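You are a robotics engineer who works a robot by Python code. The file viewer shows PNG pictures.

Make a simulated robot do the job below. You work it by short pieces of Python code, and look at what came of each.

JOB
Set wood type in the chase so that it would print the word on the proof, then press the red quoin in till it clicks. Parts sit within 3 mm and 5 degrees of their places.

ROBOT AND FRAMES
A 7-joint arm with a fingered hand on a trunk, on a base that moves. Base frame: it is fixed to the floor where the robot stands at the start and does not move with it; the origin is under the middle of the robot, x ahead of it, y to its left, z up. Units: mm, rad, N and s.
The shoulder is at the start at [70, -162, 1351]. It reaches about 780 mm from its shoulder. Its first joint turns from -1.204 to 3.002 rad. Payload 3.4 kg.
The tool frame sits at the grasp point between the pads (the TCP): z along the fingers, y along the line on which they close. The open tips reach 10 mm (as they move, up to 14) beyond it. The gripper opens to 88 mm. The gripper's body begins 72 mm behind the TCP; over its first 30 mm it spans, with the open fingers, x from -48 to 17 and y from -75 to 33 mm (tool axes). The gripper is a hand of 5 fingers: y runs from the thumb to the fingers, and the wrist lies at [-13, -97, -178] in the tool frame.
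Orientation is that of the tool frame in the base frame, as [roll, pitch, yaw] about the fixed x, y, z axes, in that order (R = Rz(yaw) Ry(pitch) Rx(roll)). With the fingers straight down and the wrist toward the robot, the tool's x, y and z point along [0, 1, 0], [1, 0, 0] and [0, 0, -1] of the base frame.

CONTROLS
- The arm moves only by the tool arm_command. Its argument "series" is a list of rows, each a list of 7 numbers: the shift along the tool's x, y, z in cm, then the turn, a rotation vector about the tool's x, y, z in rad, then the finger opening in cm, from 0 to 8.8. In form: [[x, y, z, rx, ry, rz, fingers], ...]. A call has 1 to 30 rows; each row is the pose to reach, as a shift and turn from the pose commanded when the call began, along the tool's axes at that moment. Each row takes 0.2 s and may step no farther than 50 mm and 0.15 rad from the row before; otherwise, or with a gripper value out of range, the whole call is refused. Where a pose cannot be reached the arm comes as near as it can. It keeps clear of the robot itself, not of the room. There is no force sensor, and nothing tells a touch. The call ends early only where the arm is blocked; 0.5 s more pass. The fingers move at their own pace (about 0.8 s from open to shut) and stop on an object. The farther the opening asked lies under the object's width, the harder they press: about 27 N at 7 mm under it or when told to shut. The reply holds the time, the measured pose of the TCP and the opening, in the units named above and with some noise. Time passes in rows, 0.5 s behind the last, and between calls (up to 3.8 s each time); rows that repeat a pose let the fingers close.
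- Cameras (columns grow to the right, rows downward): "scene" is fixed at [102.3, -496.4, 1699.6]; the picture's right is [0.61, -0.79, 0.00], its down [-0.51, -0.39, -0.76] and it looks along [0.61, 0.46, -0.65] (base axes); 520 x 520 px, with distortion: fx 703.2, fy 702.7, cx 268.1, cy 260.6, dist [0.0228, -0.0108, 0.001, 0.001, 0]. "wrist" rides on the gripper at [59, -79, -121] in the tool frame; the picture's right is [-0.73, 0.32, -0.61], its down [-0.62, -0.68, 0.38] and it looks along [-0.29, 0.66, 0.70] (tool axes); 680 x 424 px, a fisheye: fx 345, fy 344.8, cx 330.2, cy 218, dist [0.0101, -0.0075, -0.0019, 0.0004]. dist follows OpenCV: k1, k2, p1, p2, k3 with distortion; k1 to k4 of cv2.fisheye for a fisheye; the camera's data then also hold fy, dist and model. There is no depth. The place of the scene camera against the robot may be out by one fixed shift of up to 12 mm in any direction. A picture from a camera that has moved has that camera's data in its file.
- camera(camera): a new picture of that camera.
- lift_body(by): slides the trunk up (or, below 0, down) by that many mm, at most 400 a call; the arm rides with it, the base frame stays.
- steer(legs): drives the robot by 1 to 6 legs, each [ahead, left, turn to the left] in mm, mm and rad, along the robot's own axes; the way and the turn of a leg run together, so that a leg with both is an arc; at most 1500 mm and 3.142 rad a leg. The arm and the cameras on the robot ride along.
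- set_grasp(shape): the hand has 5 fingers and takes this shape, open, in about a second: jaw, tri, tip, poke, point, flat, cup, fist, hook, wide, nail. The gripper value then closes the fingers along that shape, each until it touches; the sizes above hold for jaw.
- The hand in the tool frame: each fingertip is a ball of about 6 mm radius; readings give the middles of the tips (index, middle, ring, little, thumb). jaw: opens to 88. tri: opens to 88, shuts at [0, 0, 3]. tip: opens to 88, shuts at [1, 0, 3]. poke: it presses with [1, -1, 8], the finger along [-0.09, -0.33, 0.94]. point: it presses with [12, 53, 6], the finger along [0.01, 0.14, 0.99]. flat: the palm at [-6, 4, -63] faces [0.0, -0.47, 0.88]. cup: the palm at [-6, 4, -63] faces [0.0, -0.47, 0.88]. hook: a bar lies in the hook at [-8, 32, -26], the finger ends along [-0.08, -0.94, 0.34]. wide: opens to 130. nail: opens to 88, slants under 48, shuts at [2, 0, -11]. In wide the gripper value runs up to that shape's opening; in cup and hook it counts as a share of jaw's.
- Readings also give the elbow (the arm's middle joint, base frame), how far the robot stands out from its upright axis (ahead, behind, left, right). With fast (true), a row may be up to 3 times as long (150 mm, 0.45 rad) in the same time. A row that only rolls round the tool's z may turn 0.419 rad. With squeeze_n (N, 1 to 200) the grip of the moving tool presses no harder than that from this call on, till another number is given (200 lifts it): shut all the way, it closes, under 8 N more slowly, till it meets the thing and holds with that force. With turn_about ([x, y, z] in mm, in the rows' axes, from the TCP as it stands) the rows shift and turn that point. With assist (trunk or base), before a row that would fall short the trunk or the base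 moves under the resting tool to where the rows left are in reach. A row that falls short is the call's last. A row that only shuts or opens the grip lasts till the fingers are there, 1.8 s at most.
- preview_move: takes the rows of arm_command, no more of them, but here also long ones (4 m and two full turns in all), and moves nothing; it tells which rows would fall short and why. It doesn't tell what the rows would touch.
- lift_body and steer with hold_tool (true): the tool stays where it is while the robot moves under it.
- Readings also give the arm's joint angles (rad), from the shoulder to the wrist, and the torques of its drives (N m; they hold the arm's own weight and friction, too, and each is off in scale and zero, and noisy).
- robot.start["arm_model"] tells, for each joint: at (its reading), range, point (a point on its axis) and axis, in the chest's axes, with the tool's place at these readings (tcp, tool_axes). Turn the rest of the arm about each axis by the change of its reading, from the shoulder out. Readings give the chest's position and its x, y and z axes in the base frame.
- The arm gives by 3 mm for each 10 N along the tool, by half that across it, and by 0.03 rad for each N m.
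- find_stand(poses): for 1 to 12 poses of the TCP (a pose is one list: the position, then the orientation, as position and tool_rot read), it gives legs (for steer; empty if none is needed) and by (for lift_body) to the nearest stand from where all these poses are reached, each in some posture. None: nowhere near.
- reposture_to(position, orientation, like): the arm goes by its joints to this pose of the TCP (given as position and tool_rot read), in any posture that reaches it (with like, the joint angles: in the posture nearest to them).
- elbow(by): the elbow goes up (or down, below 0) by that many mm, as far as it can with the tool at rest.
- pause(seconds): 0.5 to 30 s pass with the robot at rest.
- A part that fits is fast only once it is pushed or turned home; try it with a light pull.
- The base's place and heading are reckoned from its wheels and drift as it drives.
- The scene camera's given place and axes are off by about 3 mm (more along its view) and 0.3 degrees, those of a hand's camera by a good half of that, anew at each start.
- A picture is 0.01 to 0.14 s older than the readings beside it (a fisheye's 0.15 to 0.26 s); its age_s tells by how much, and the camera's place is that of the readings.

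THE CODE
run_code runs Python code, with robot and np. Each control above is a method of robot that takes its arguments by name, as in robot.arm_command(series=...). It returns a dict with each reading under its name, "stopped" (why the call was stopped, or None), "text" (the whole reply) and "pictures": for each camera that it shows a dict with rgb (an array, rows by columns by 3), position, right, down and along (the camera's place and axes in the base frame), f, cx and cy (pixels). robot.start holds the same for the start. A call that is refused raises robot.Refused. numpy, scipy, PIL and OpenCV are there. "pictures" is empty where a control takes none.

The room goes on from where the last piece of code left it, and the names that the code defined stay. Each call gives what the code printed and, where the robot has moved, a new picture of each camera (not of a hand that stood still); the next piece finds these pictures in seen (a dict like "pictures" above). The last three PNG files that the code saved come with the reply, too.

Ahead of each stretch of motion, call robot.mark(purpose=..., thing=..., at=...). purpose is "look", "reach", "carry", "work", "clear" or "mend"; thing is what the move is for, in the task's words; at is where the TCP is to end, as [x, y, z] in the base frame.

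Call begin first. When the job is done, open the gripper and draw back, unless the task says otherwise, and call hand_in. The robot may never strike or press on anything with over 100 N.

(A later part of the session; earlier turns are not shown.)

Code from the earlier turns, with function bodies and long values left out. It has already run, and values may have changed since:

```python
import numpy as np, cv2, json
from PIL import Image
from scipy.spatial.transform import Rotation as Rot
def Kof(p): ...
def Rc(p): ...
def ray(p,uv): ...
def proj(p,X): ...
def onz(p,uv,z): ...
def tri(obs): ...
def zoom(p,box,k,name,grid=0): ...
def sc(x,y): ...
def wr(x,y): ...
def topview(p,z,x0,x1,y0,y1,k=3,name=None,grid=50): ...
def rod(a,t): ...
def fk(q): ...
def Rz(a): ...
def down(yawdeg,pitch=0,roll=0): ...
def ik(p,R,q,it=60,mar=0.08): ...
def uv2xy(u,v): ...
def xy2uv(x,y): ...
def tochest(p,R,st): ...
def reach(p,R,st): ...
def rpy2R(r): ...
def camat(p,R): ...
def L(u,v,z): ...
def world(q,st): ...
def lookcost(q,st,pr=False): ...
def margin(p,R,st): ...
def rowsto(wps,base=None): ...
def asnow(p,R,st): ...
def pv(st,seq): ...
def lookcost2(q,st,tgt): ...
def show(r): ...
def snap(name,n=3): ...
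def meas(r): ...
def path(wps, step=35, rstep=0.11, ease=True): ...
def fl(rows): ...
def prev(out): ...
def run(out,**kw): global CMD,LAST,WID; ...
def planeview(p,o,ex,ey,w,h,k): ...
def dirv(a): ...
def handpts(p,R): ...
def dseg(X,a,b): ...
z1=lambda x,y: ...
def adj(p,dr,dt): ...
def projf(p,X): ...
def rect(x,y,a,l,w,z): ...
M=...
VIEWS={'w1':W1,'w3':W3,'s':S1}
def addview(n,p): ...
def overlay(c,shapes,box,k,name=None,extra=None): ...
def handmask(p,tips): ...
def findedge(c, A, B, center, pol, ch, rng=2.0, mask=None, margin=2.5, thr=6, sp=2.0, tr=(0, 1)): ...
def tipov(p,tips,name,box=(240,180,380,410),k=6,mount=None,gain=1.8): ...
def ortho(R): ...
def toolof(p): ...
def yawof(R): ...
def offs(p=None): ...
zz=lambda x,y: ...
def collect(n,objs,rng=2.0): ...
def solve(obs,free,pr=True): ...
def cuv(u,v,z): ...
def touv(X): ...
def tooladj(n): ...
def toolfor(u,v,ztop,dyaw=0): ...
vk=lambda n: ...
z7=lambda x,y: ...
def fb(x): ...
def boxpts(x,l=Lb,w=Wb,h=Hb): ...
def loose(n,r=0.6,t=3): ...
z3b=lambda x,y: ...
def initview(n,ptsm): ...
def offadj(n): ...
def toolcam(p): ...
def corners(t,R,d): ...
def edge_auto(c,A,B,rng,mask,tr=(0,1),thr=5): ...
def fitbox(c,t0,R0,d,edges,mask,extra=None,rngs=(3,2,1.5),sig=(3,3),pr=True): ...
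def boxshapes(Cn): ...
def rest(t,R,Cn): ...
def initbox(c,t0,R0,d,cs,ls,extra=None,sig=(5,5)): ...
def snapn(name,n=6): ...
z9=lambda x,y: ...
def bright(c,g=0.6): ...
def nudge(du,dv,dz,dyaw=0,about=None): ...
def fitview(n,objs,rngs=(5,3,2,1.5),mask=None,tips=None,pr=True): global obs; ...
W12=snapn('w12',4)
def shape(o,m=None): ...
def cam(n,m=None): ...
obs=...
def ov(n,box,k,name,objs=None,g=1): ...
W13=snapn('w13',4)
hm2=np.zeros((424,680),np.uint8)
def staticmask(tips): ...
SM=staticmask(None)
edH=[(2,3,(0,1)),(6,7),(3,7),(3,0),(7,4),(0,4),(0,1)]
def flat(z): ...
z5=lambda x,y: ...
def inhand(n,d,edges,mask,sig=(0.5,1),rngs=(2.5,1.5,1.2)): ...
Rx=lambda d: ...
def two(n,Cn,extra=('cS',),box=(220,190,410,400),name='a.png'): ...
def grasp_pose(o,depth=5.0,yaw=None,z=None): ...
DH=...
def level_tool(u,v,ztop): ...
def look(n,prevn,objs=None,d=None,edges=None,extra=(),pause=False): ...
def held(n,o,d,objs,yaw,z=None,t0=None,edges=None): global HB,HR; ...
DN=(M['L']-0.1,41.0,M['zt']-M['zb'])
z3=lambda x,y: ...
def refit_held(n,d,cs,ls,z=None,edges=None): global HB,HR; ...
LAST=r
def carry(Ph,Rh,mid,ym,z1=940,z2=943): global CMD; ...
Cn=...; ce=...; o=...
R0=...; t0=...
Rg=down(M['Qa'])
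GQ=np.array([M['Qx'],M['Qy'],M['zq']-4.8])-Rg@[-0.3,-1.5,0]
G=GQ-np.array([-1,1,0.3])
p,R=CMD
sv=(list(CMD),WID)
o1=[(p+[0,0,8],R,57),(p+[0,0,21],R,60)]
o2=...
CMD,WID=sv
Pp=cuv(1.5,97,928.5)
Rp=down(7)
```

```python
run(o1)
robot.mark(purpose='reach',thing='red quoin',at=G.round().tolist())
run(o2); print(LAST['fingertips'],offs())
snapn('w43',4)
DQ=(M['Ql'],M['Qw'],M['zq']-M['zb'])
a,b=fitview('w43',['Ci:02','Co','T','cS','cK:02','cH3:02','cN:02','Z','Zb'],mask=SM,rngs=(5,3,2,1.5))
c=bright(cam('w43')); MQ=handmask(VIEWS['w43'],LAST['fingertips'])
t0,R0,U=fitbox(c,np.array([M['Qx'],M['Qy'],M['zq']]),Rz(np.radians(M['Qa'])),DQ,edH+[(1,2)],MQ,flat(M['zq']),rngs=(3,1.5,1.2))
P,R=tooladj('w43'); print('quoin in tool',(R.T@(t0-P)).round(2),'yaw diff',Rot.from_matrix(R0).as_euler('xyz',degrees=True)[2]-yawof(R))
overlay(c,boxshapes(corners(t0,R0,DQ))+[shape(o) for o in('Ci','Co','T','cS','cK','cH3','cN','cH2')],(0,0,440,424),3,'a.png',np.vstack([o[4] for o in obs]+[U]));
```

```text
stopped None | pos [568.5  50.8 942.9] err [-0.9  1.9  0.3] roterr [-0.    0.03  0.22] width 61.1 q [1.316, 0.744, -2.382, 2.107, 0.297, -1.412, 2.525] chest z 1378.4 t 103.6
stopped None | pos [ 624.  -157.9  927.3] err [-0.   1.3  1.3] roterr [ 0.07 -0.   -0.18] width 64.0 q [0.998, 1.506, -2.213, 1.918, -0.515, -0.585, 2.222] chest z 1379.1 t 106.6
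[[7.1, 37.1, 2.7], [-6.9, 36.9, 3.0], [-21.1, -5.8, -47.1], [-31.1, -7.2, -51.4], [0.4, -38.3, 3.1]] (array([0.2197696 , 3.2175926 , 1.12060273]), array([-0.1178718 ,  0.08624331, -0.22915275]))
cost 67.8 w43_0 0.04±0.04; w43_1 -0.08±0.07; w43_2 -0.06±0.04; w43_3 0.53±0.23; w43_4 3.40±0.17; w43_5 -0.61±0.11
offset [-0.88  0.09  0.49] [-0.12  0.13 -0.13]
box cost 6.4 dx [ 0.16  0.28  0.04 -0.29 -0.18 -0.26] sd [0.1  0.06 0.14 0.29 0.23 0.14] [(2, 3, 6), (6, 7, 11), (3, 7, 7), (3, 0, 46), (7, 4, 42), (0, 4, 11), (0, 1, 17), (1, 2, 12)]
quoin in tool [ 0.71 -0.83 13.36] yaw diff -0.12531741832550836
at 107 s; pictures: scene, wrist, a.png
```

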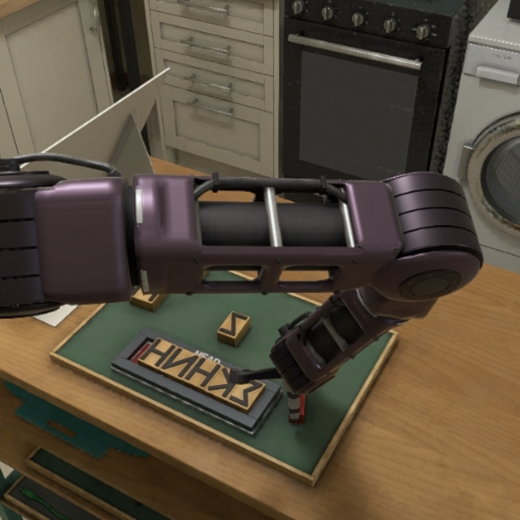

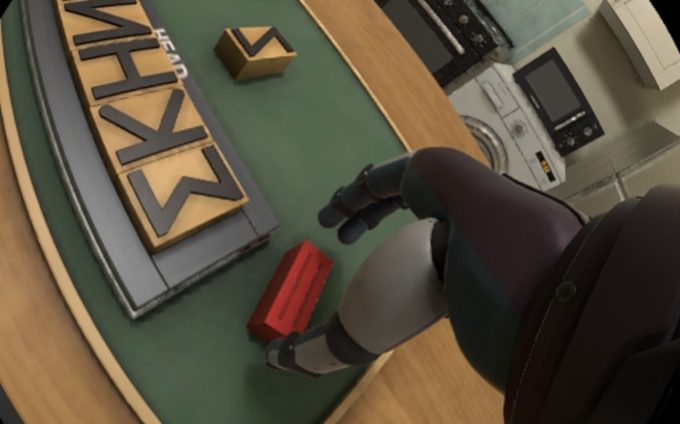

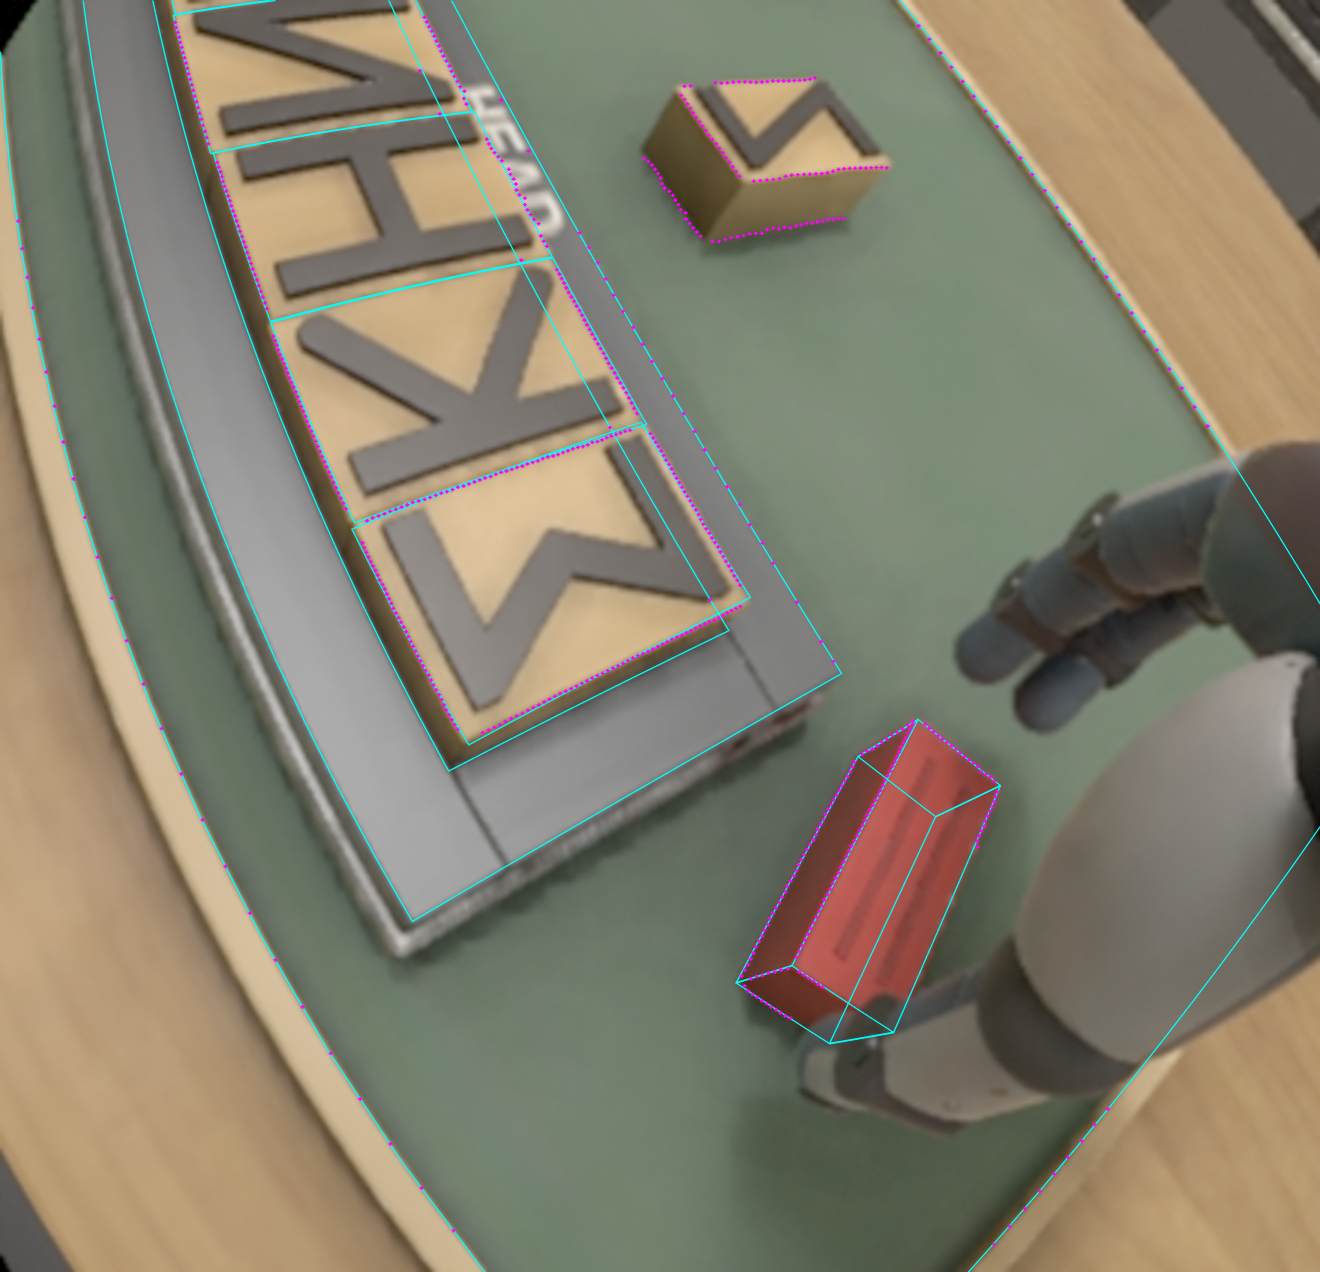

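```python
R=CMD[1]; G=CMD[0]+R@[0.9,0.5,18.2]
run([(CMD[0]+R@[0.9,0.5,9],R,62),(G,R,62),(G,R,62),(G,R,0),(G,R,0),(G,R,0)],squeeze_n=6); print(LAST['fingertips'])
snapn('w44',4)
for i in range(6): M['w44_%d'%i]=M['w43_%d'%i]
a,b=fitview('w44',['Ci:02','Co','T','cS','cK:02','cH3:02','cN:02','Z','Zb'],mask=SM,rngs=(4,3,2,1.5))
c=bright(cam('w44'))
t0,R0,U=fitbox(c,t0,R0,DQ,edH+[(1,2)],hm2,flat(M['zq']),rngs=(3,1.5,1.2))
P,R=tooladj('w44'); HB,HR=R.T@(t0-P),R.T@R0; print(HB.round(2),'tips',((np.array(LAST['fingertips'])[[0,1,4]]-HB)@HR).round(1))
a_=overlay(c,boxshapes(corners(t0,R0,DQ)),(240,190,390,380),5,None,U); b_=overlay(c,[],(240,190,390,380),5,None)
Image.fromarray(np.hstack([a_,b_])).save('a.png')
```

```text
stopped None | pos [ 623.2 -156.5  908.2] err [-0.8  1.7  0.4] roterr [ 0.07 -0.   -0.18] width 46.1 q [0.948, 1.44, -2.215, 1.855, -0.581, -0.609, 2.323] chest z 1379.1 t 109.2
[[6.6, 27.2, 2.8], [-6.8, 27.5, 3.1], [-20.6, -5.5, -52.5], [-29.9, -5.7, -57.0], [-0.1, -31.8, 2.2]]
cost 104.0 w44_0 1.03±0.04; w44_1 -0.86±0.07; w44_2 0.21±0.05; w44_3 2.25±0.22; w44_4 5.39±0.16; w44_5 2.31±0.12
offset [ 0.93 -0.91 -1.15] [1.   0.31 0.58]
box cost 18.3 dx [ 0.55 -1.71 -0.24 -0.5  -0.13  0.12] sd [0.11 0.07 0.14 0.29 0.22 0.16] [(2, 3, 3), (6, 7, 3), (3, 7, 9), (3, 0, 48), (7, 4, 12), (0, 4, 11), (0, 1, 19), (1, 2, 15)]
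[-0.02 -2.79 -6.26] tips [[ 30.    7.3  -8.6]
 [ 30.4  -6.1  -9.4]
 [-28.9  -0.2  -8.7]]
at 109 s; pictures: scene, wrist, a.png
```

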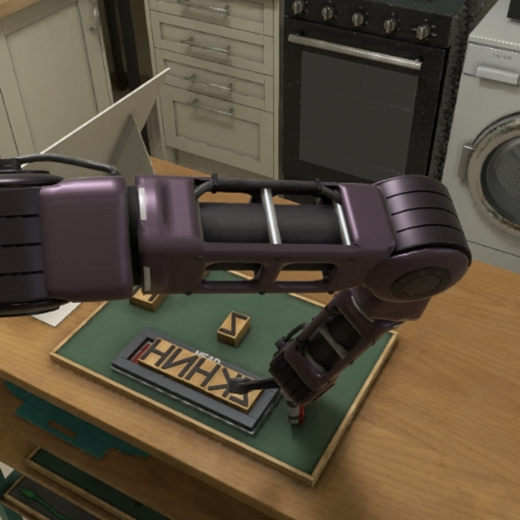

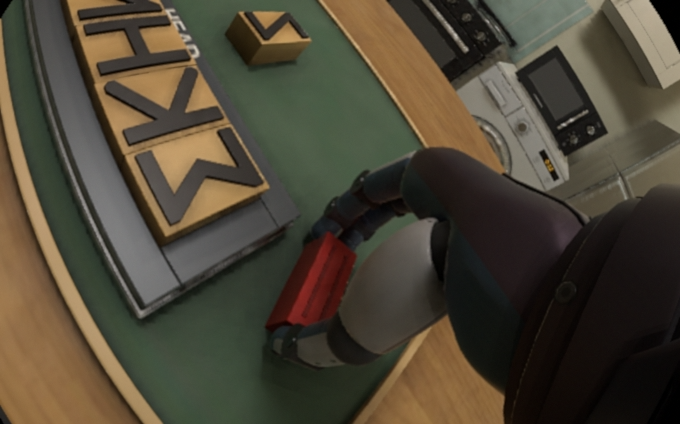

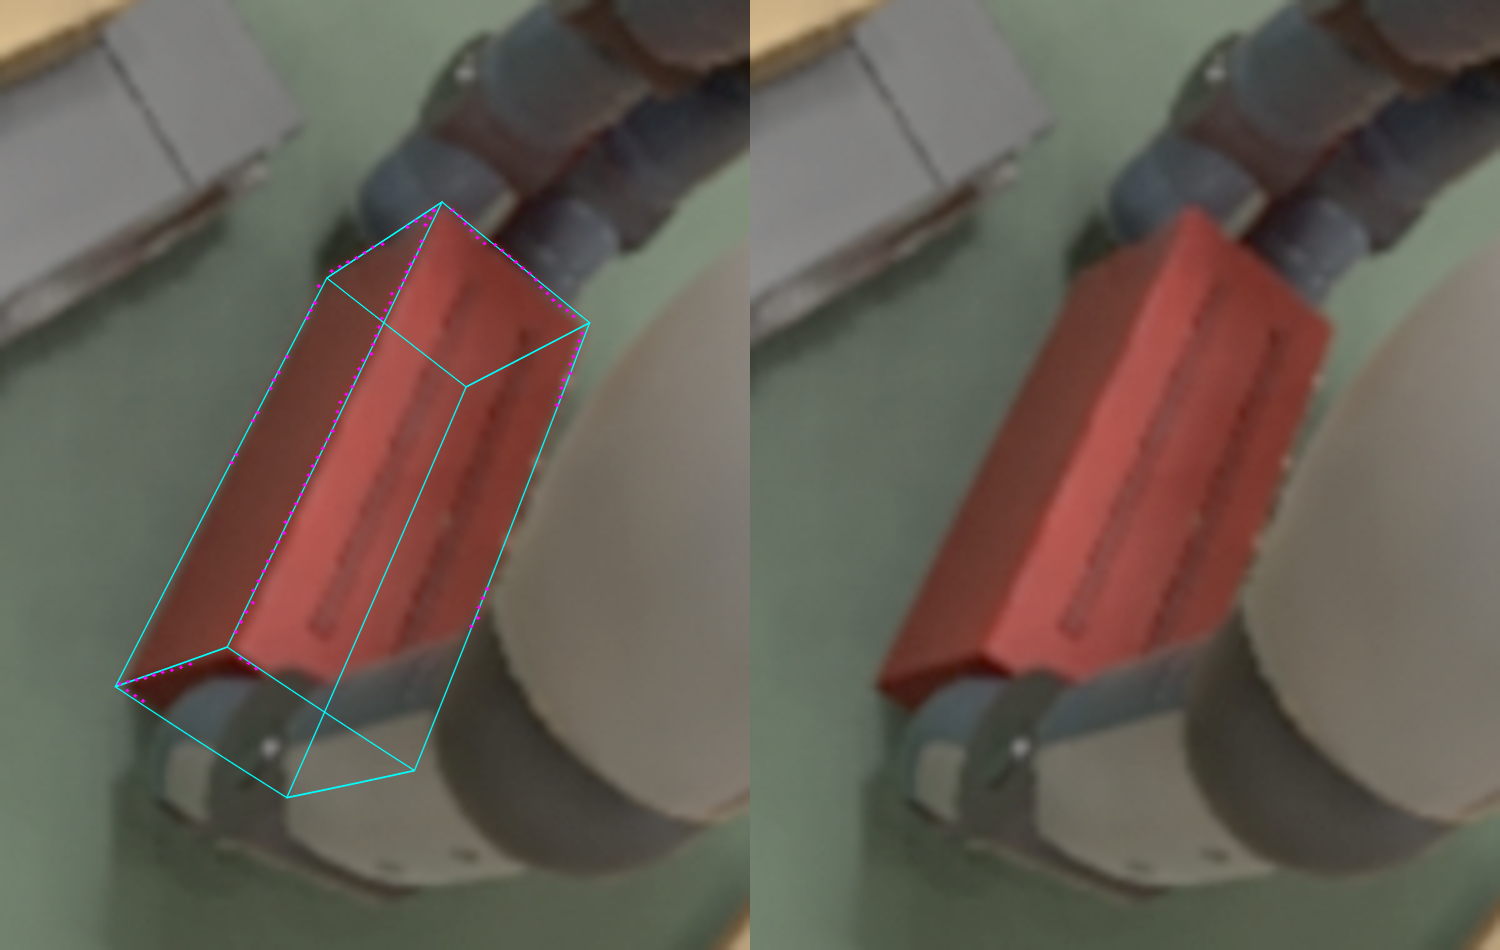

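```python
for i in range(6): M['w44_%d'%i]=0.
initview('w44',[(shape('cS')[1],(269,186)),(shape('cS')[2],(166,236)),(shape('Co')[1],(300,215)),(shape('Co')[2],(141,308)),(shape('Z')[2],(266,40))])
a,b=fitview('w44',['Ci:2','Co:02','T','cS:012','cK:02','cH3:2','Z','Zb'],mask=SM,rngs=(2.5,2,1.5))
overlay(bright(cam('w44')),[shape(o) for o in('Ci','Co','T','cS','cK','cH3','Z')],(0,0,440,424),3,'b.png',np.vstack([o[4] for o in obs]));
c=bright(cam('w44')); P,R=tooladj('w44')
t0,R0,U=fitbox(c,P+R@[0,-2,-5],R@HR,DQ,edH+[(1,2)],hm2,flat(M['zq']),rngs=(3,2,1.2))
HB,HR=R.T@(t0-P),R.T@R0; print(HB.round(2),'tips',((np.array(LAST['fingertips'])[[0,1,4]]-HB)@HR).round(1))
overlay(c,boxshapes(corners(t0,R0,DQ)),(240,190,390,380),5,'a.png',U);
```

```text
[-0.46  0.12 -1.21 -1.68 -1.55  2.89] [ 0.9 -0.6 -1.5  1.8  0.8  0.   0.2 -2.2 -1.   1.  -0.8  0.2 -2.  -0.6
 -0.5  1. ]
cost 51.7 w44_0 0.00±0.04; w44_1 -0.16±0.06; w44_2 -0.08±0.05; w44_3 -0.57±0.19; w44_4 0.43±0.16; w44_5 0.53±0.11
offset [-0.56  1.15  0.73] [-0.06  0.14 -0.1 ]
box cost 9.3 dx [ 0.78 -0.94 -0.49  1.33  0.15  0.72] sd [0.13 0.06 0.14 0.27 0.23 0.15] [(2, 3, 3), (3, 7, 11), (3, 0, 47), (7, 4, 45), (0, 4, 13), (0, 1, 18), (1, 2, 12)]
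[-1.21 -1.8  -4.51] tips [[ 29.    7.9  -7.3]
 [ 29.3  -5.5  -7.8]
 [-30.    1.2  -6.6]]
at 109 s; pictures: b.png, a.png
```

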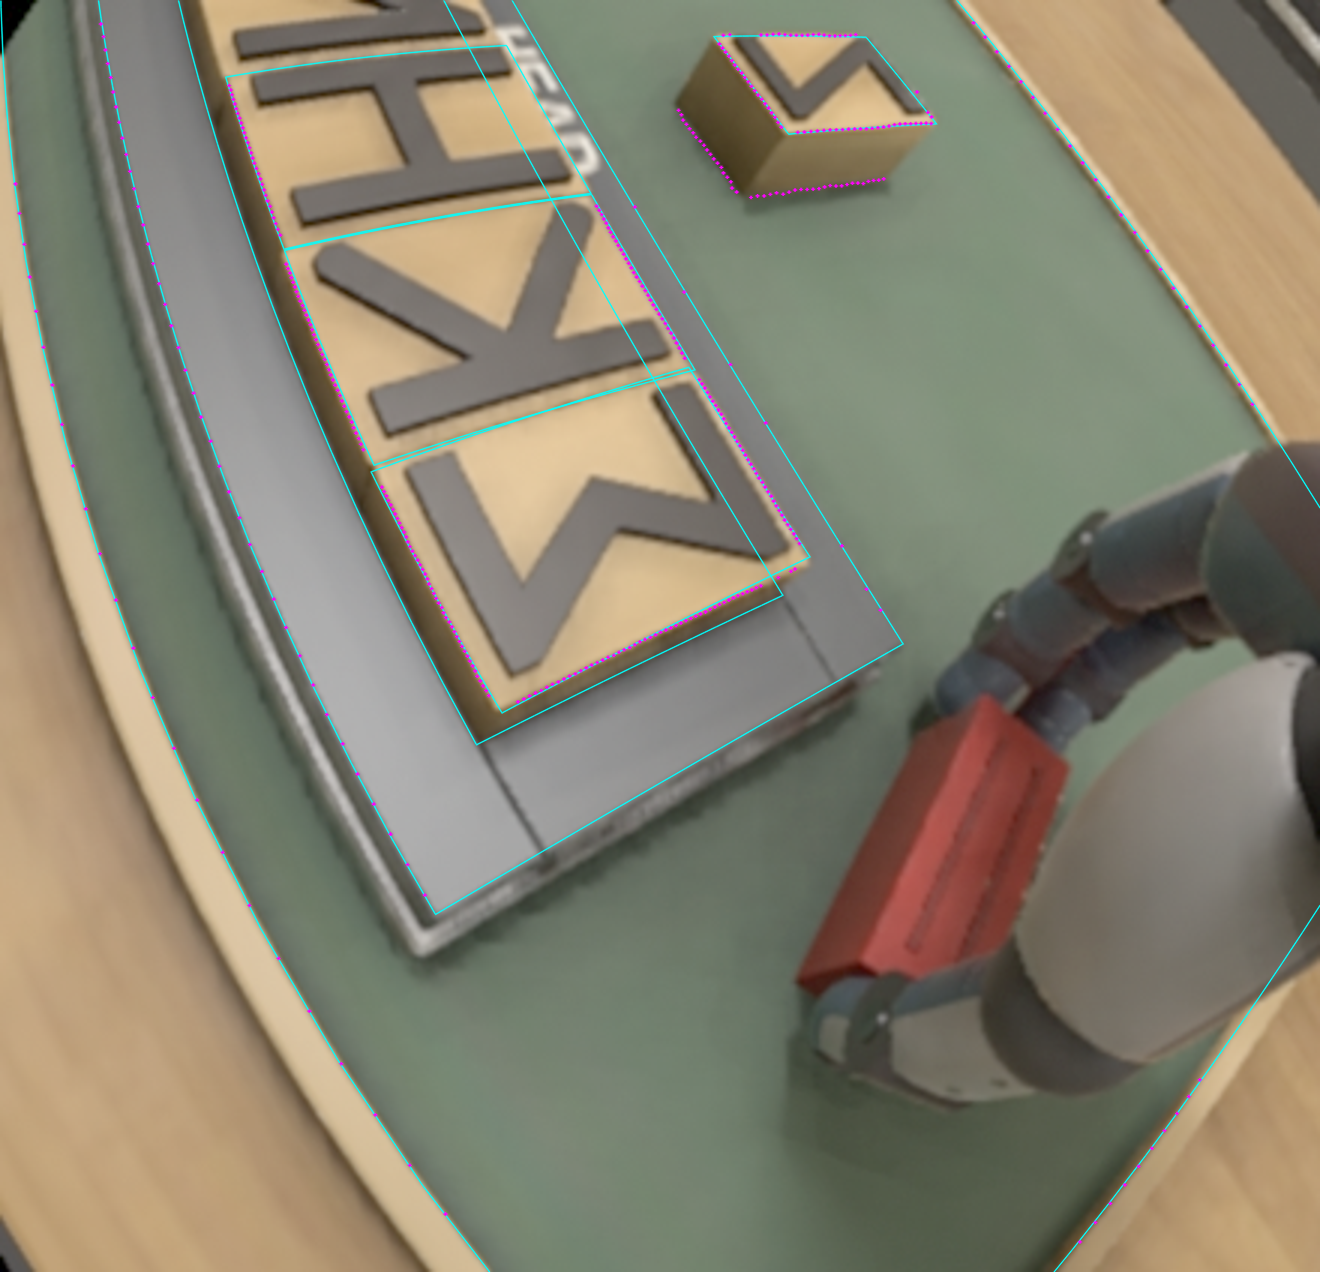

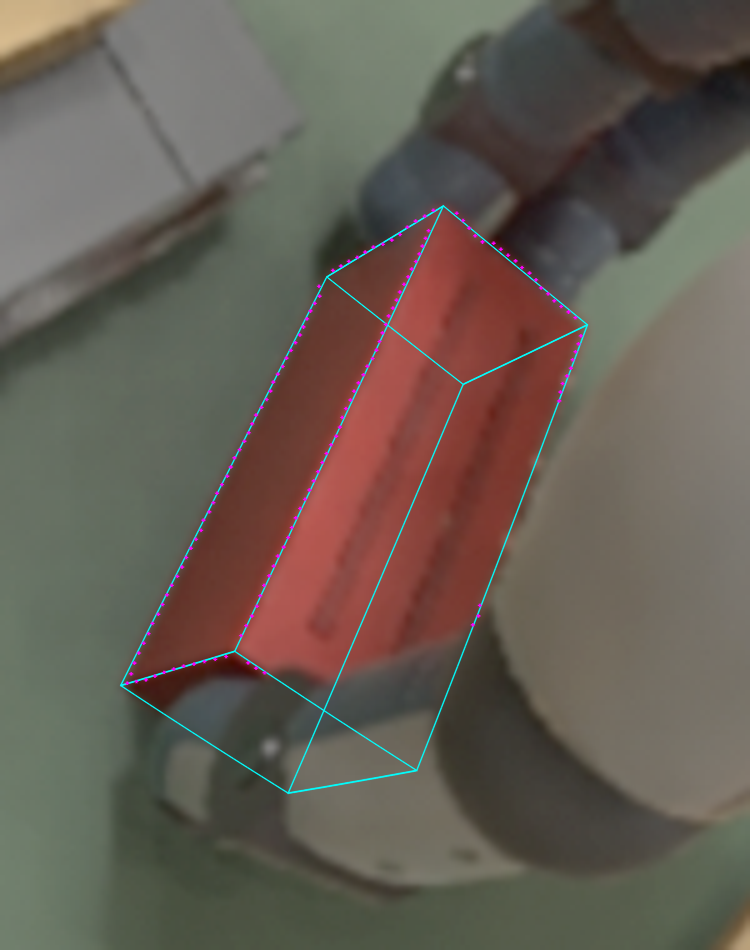

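```python
robot.mark(purpose='carry',thing='red quoin',at=cuv(1.5,94,921).round().tolist())
p0=CMD[0].copy(); run([(p0+[0,0,d],CMD[1],0) for d in (2,7,12,14)]); print(LAST['fingertips'])
W45=snapn('w45',4)
edQ=[(2,3),(3,7),(3,0),(7,4),(0,4),(0,1),(1,2)]
t1,R1,U=fitbox(bright(toolcam(W45)),HB,HR,DQ,edQ,hm2,sig=(1,2),rngs=(2,1.5,1.2))
a_=overlay(bright(toolcam(VIEWS['w44'])),[],(240,190,390,380),5,None)
b_=overlay(bright(toolcam(W45)),boxshapes(corners(HB,HR,DQ)),(240,190,390,380),5,None,U)
Image.fromarray(np.hstack([a_,b_])).save('a.png')
```

```text
stopped None | pos [ 623.5 -157.   921.9] err [-0.5  1.2  0.1] roterr [ 0.07 -0.   -0.18] width 46.1 q [0.974, 1.489, -2.203, 1.902, -0.532, -0.592, 2.248] chest z 1379.1 t 111.0
[[6.6, 27.2, 2.8], [-6.8, 27.5, 3.1], [-21.5, -4.6, -55.6], [-30.7, -4.1, -58.7], [-0.1, -31.8, 2.2]]
box cost 11.0 dx [-0.08 -0.18 -0.12  0.28  1.49 -0.14] sd [0.23 0.3  0.49 0.57 0.33 0.22] [(3, 7, 12), (3, 0, 49), (7, 4, 45), (0, 4, 13), (0, 1, 14), (1, 2, 12)]
at 111 s; pictures: scene, wrist, a.png
```

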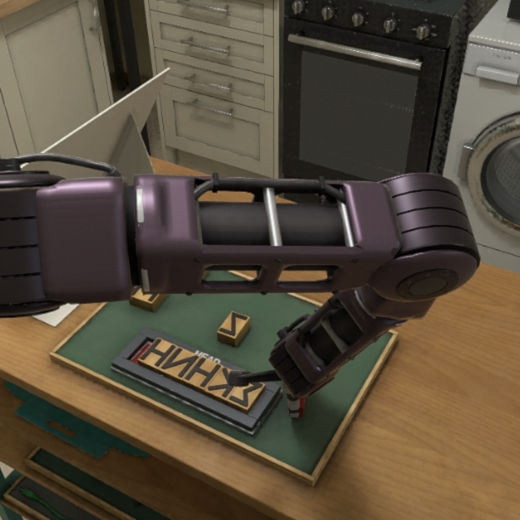

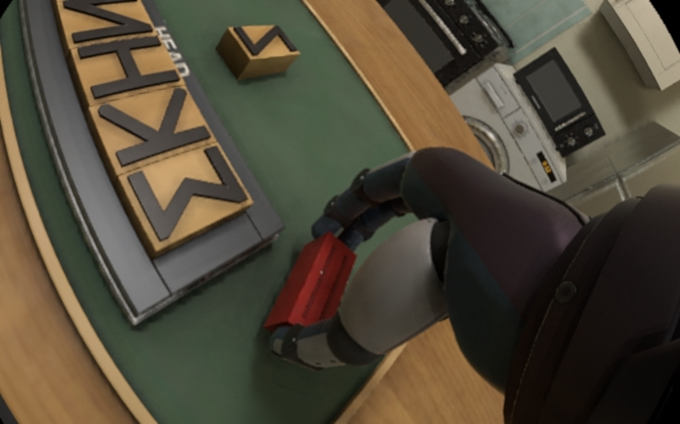

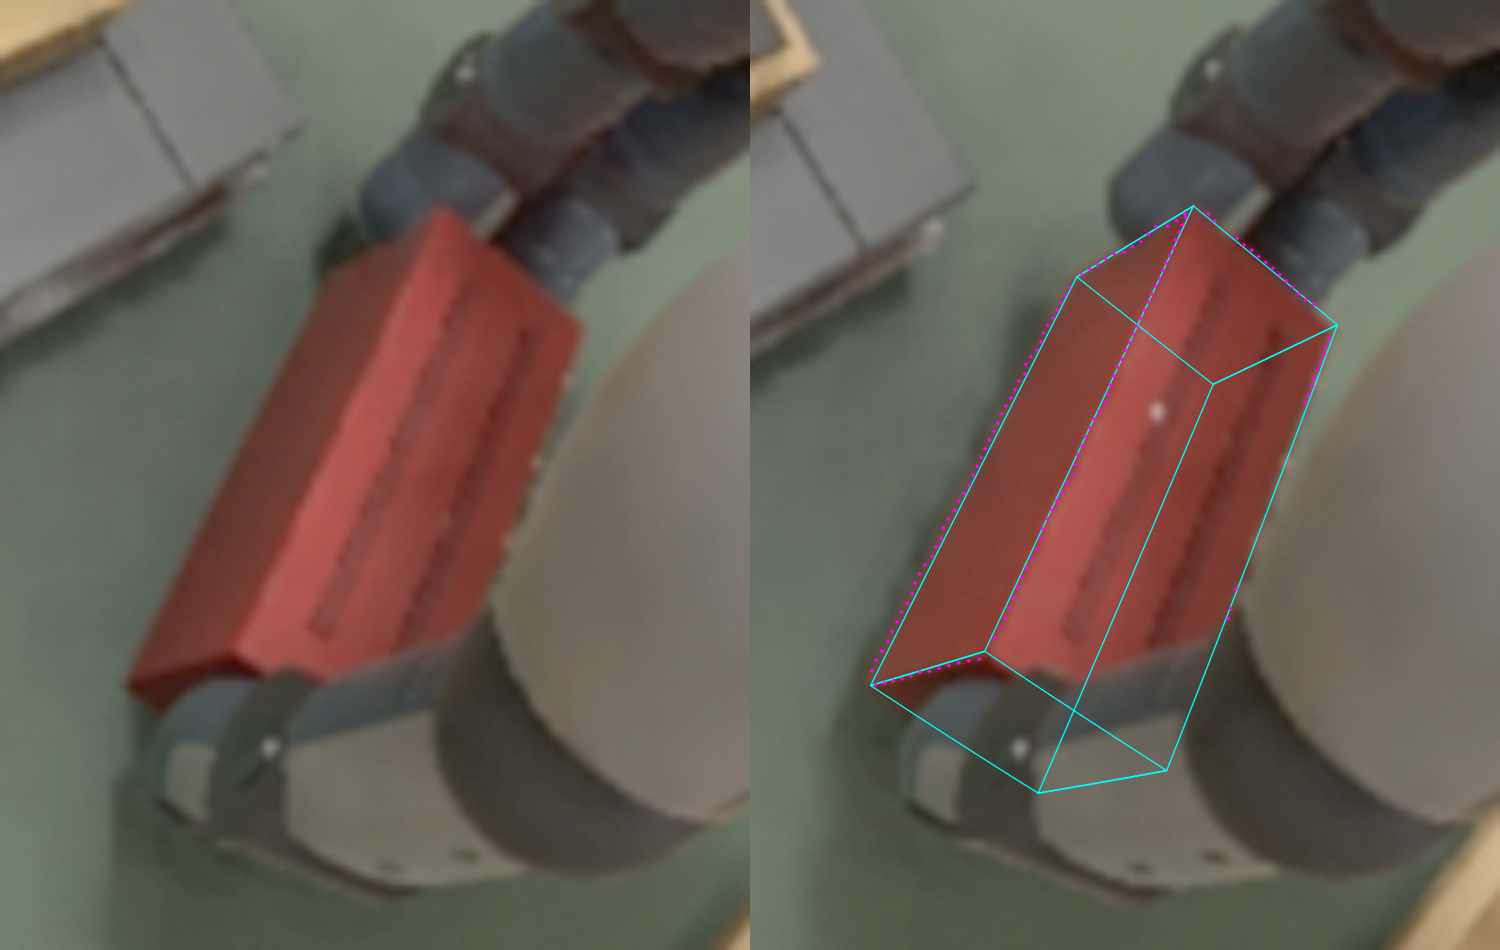

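```python
HB,HR=t1,R1
OFFP=np.array([-1.4,1.0,0.6])
Ph,Rh=toolfor(0,95.8,M['zc']+2.5+DQ[2]); print(np.degrees(Rot.from_matrix(down(yawof(Rh)).T@Rh).as_rotvec()).round(1))
Rh=down(yawof(Rh)-0.2,0,-0.8); Ph=cuv(0,95.8,M['zc']+2.5)-Rh@(HB+HR@[0,0,-DQ[2]])-OFFP; print(Ph.round(1),yawof(Rh))
p0=CMD[0].copy(); dd=(Ph-p0)[:2]; dd/=np.linalg.norm(dd)
out=path([(np.r_[p0[:2]+dd*6,943],down(29),0),(np.r_[(p0*.5+Ph*.5)[:2],952],down(18),0),(np.r_[Ph[:2]-dd*8,946],down(8),0),(Ph+[0,0,9],Rh,0),(Ph+[0,0,2],Rh,0)],step=20,rstep=0.1)+[(Ph,Rh,0)]*2
print(len(out),prev(out+[(Ph+[0,-2,-7],Rh,0)]),[touv(x[0]).round().tolist()+[round(corners(x[0]+x[1]@HB,x[1]@HR,DQ)[:,2].min())] for x in out])
if prev(out).startswith('every'):
    run(out); print(LAST['fingertips'],LAST['joint torques'],offs())
    SM=hm2.copy(); cv2.fillPoly(SM,[np.array([(260,328),(300,240),(308,225),(325,200),(345,178),(420,140),(420,230),(370,270),(280,340)])],1)
    PO=['M','Mb','Ci:023','Co:2','Cf:0','T','cN:2','cH3:2','cH2:2']
    a,ce,yw,Cn=look('w46','w39',d=DQ,edges=edQ,extra=('cH2',))
    overlay(bright(cam('w46')),boxshapes(Cn)+[shape(o) for o in('Ci','Co','Cf','T','M','cN','cH2','cH3')],(0,0,520,424),3,'b.png',np.vstack([o[4] for o in obs]));
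```

```text
[-0.1 -0.9  0. ]
[566.7  84.9 928.8] 6.529062663690786
17 every row is in reach [[31.0, -150.0, 934.0, 917], [30.0, -143.0, 944.0, 928], [29.0, -129.0, 947.0, 931], [26.0, -110.0, 949.0, 933], [24.0, -88.0, 951.0, 934], [21.0, -65.0, 951.0, 935], [19.0, -42.0, 952.0, 936], [16.0, -21.0, 952.0, 936], [14.0, -1.0, 952.0, 936], [12.0, 20.0, 951.0, 935], [9.0, 41.0, 950.0, 934], [7.0, 61.0, 949.0, 933], [5.0, 79.0, 947.0, 931], [3.0, 95.0, 940.0, 924], [3.0, 96.0, 931.0, 915], [3.0, 96.0, 929.0, 913], [3.0, 96.0, 929.0, 913]]
stopped None | pos [567.3  86.9 928.2] err [ 0.6  2.  -0.6] roterr [0.16 0.11 0.24] width 46.3 q [1.269, 0.625, -2.321, 1.974, 0.374, -1.395, 2.501] chest z 1381.0 t 114.6
[[6.6, 27.2, 2.8], [-6.8, 27.5, 3.1], [-21.5, -4.6, -55.6], [-30.7, -4.1, -58.7], [-0.1, -31.8, 2.2]] [11.44, 0.99, 3.78, 1.62, -0.34, -0.56, -0.05] (array([ 0.74439305,  2.11920878, -1.19465933]), array([0.01668953, 0.29683081, 0.16725914]))
offset [-0.06  1.25 -0.38] [0.05 0.37 0.15]
box cost 11.3 dx [ 0.16 -0.11 -0.01  0.07  0.32  0.08] sd [0.16 0.22 0.33 0.47 0.31 0.17] [(3, 7, 12), (3, 0, 45), (7, 4, 45), (0, 4, 13), (0, 1, 17), (1, 2, 14)]
bottom corners (u,v,z) [[26.4, 105.9, 912.2], [26.4, 86.3, 912.1], [-24.1, 86.5, 912.5], [-24.1, 106.0, 912.7]]
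bottom centre [  1.13  96.19 912.38] yaw -0.13
without slip [  1.27  95.91 912.37]
at 115 s; pictures: scene, wrist, a.png, b.png
```

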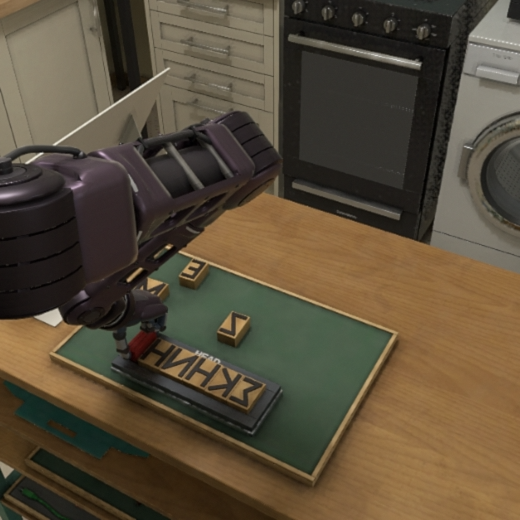

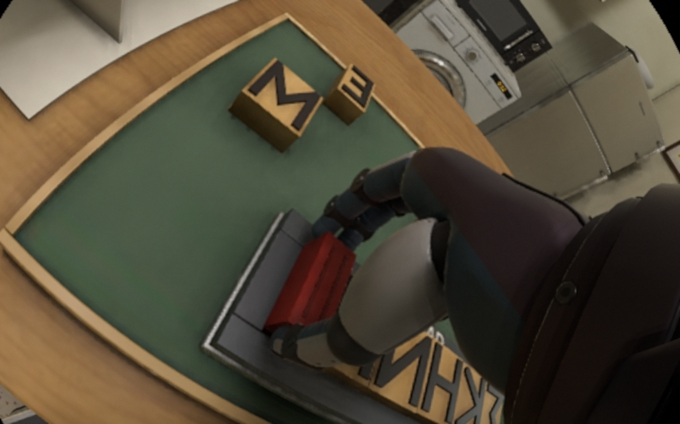

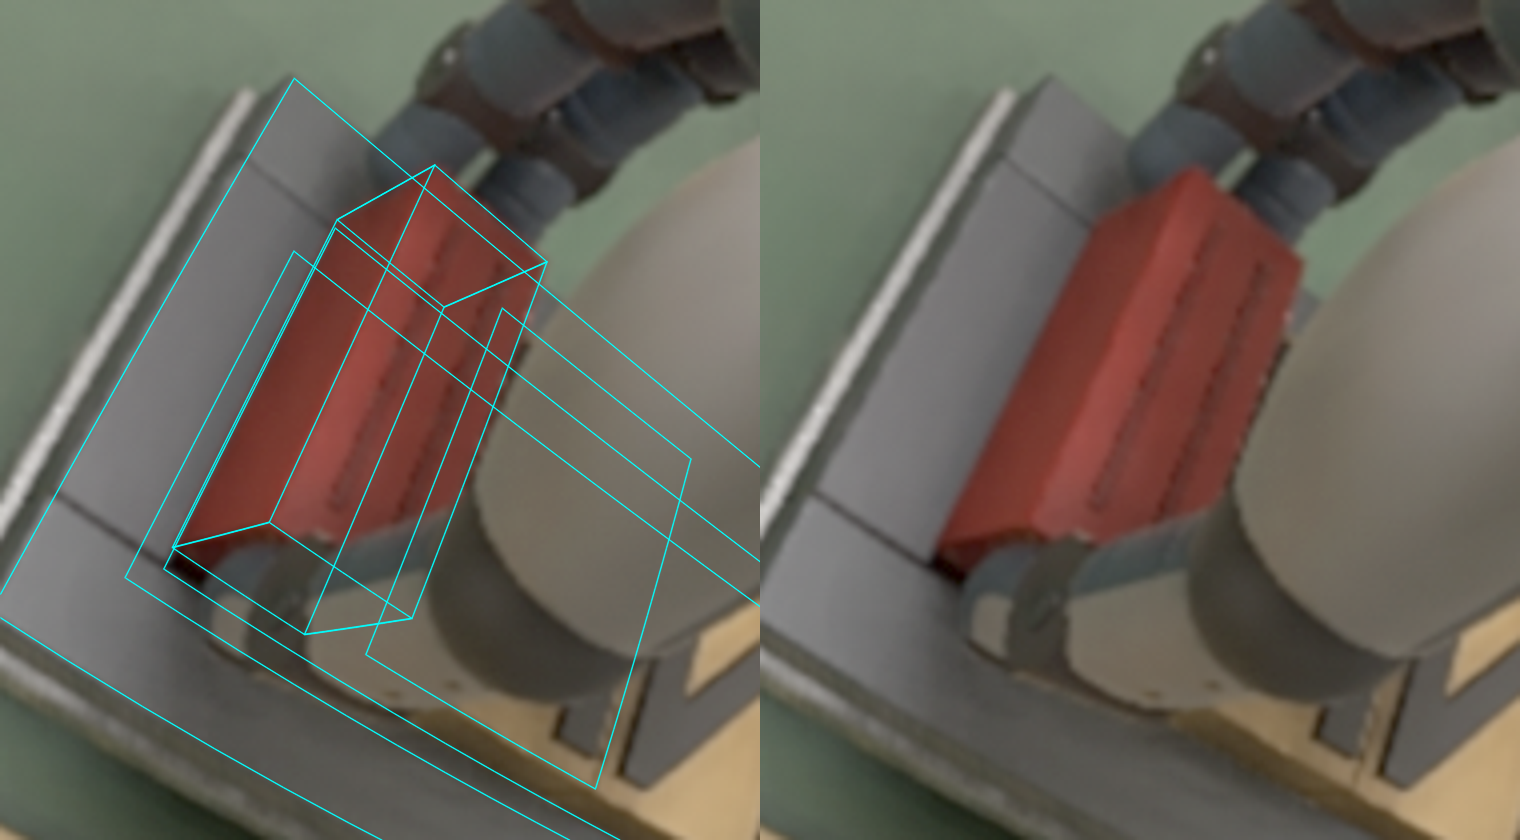

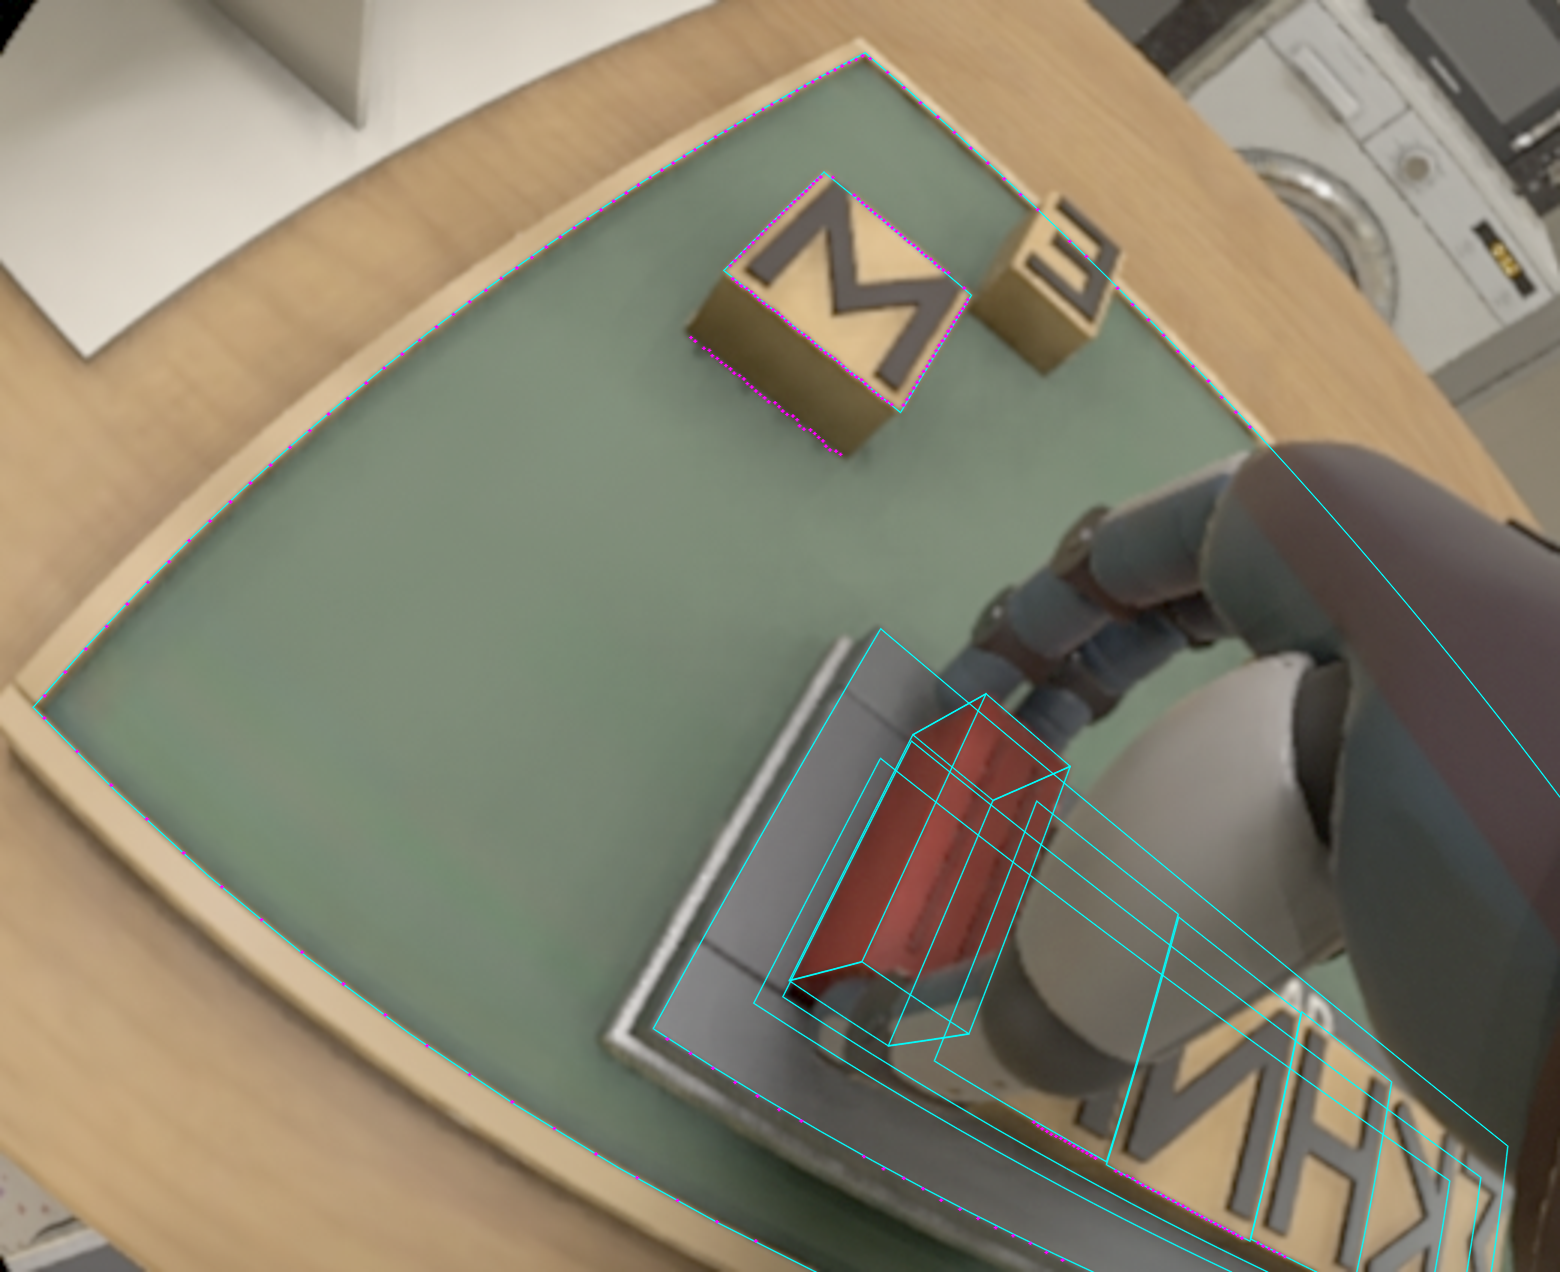

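```python
o=[(*nudge(-1.5,-3.0,0),0),(*nudge(-1.5,-3.0,-1.2),0),(*nudge(-1.5,-3.0,-2.9),0),(*nudge(-1.5,-3.0,-3.2),0)]; print(prev(o))
run(o); print(LAST['joint torques'],offs())
a,ce,yw,Cn=look('w47','w46',d=DQ,edges=[(2,3),(3,7,(0,.6)),(3,0),(0,4,(0,.6)),(0,1),(1,2)],extra=('cH2',))
```

```text
every row is in reach
stopped None | pos [566.7  83.  924.6] err [ 1.2  1.3 -1. ] roterr [-0.18  0.01  0.19] width 45.3 q [1.283, 0.614, -2.349, 1.984, 0.375, -1.401, 2.524] chest z 1377.6 t 116.2
[10.23, 0.98, 3.13, 2.23, 0.01, -0.27, 0.0] (array([-0.7120046 ,  1.82517193, -0.65771663]), array([-0.26859778,  0.04139705,  0.13415903]))
offset [-0.29  1.91 -0.07] [-0.27  0.17  0.17]
box cost 9.3 dx [ 0.14  0.11  0.1  -0.26 -0.52 -0.14] sd [0.17 0.27 0.35 0.49 0.53 0.18] [(3, 7, 12), (3, 0, 45), (0, 4, 13), (0, 1, 16), (1, 2, 12)]
bottom corners (u,v,z) [[25.1, 103.3, 909.2], [25.1, 83.7, 909.5], [-25.4, 83.6, 909.5], [-25.4, 103.2, 909.3]]
bottom centre [-1.4000e-01  9.3450e+01  9.0938e+02] yaw 0.11
without slip [-3.4000e-01  9.3500e+01  9.0948e+02]
at 116 s; pictures: scene, wrist, a.png
```

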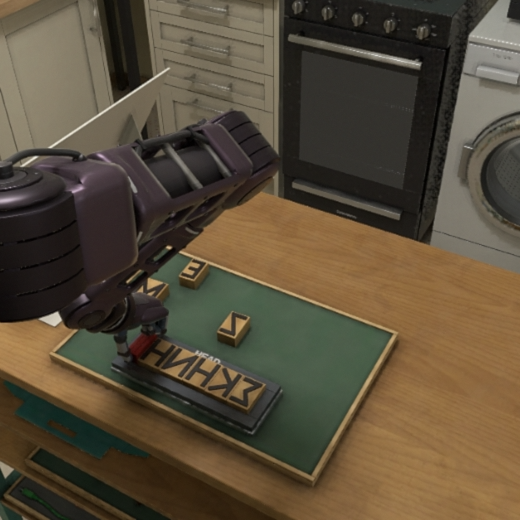

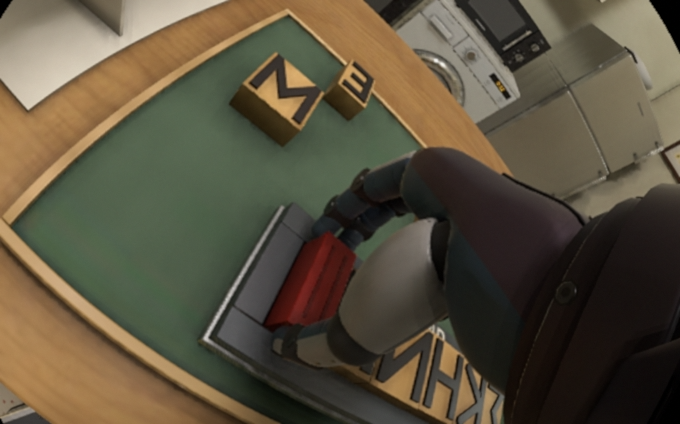

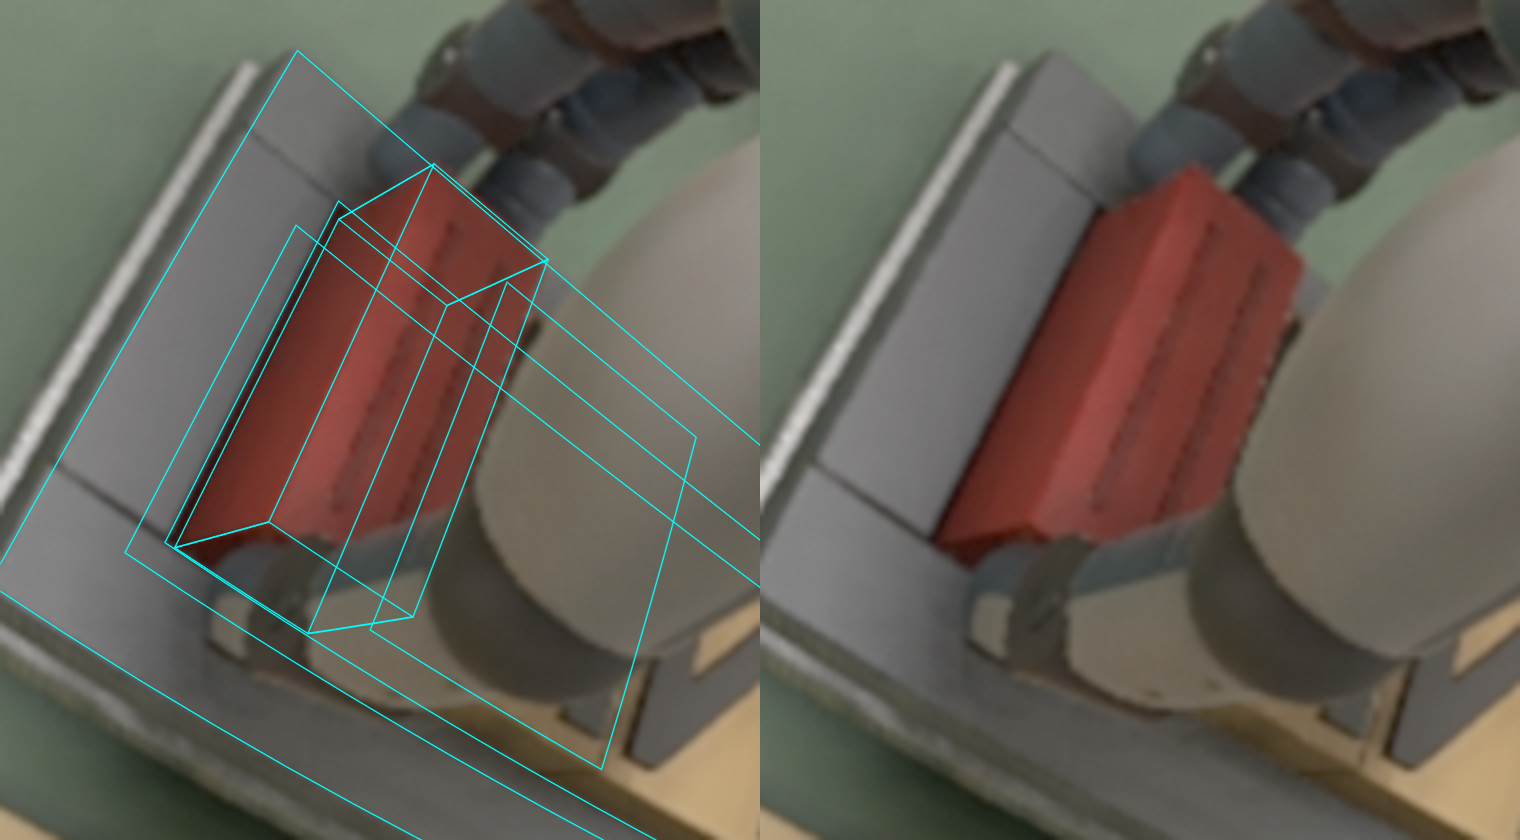

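```python
o=[(*nudge(0,0.4,-2),0),(*nudge(0,0.4,-3.6),0),(*nudge(0,0.4,-3.6),0)]
run(o); print(LAST['joint torques'],offs())
edQ2=[(2,3),(3,7,(0,.45)),(3,0),(0,4,(0,.45)),(0,1),(1,2)]
a,ce,yw,Cn=look('w48','w47',d=DQ,edges=edQ2,extra=('cH2',))
robot.mark(purpose='clear',thing='red quoin',at=(CMD[0]+[0,0,20]).round().tolist())
p,R=CMD; run([(p,R,56),(p,R,56)]); look('w49','w48')
def fitq(n,z0,edges=edQ2,mask=None):
    ex=lambda t,R,Cn:np.r_[(touv(t)[:2]-[0,94])/0.8]
    best=None
    t0,R0,U=fitbox(bright(cam(n)),cuv(0,94,z0),Rz(np.radians(M['Ca'])),DQ,edges,hm2 if mask is None else mask,ex,sig=(3,2),rngs=(4,2.5,1.5))
    Cn=corners(t0,R0,DQ); print('quoin top',touv(Cn[:4]).round(1).tolist()); return Cn
Cn=fitq('w49',925); two('w49',Cn,('cH2',))
```

```text
stopped None | pos [565.3  82.7 922.2] err [-0.2  0.6  0.2] roterr [-0.3   0.06  0.13] width 45.3 q [1.276, 0.609, -2.347, 1.976, 0.375, -1.4, 2.525] chest z 1377.6 t 116.8
[10.22, -0.36, 3.35, 2.26, 0.01, -0.02, -0.02] (array([-1.18004963,  2.19772875,  0.57262047]), array([-0.42022376,  0.04613803,  0.12723609]))
offset [-0.91  1.67  1.13] [-0.33  0.14  0.16]
box cost 9.8 dx [ 0.34  0.59 -0.38  0.12 -1.31 -0.2 ] sd [0.17 0.24 0.36 0.32 0.56 0.17] [(2, 3, 3), (3, 7, 12), (3, 0, 43), (0, 4, 13), (0, 1, 16), (1, 2, 10)]
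bottom corners (u,v,z) [[24.8, 103.4, 907.0], [24.9, 83.9, 907.5], [-25.7, 83.7, 907.9], [-25.7, 103.3, 907.4]]
bottom centre [-4.3000e-01  9.3590e+01  9.0746e+02] yaw 0.16
without slip [ -0.98  93.72 907.08]
stopped None | pos [564.8  82.6 921.8] err [-0.7  0.5 -0.2] roterr [-0.3   0.06  0.13] width 56.0 q [1.274, 0.609, -2.347, 1.974, 0.374, -1.398, 2.525] chest z 1377.6 t 118.4
offset [-1.54  1.78  0.1 ] [-0.3   0.16  0.16]
box cost 21.9 dx [-0.61  0.98  0.17  2.5   4.04 -0.19] sd [0.62 0.36 0.75 1.32 0.66 0.34] [(3, 7, 9), (0, 4, 14), (0, 1, 12), (1, 2, 24)]
quoin top [[24.8, 104.8, 924.0], [24.7, 85.2, 923.0], [-25.7, 85.3, 926.3], [-25.6, 104.9, 927.3]]
at 118 s; pictures: scene, wrist, a.png
```

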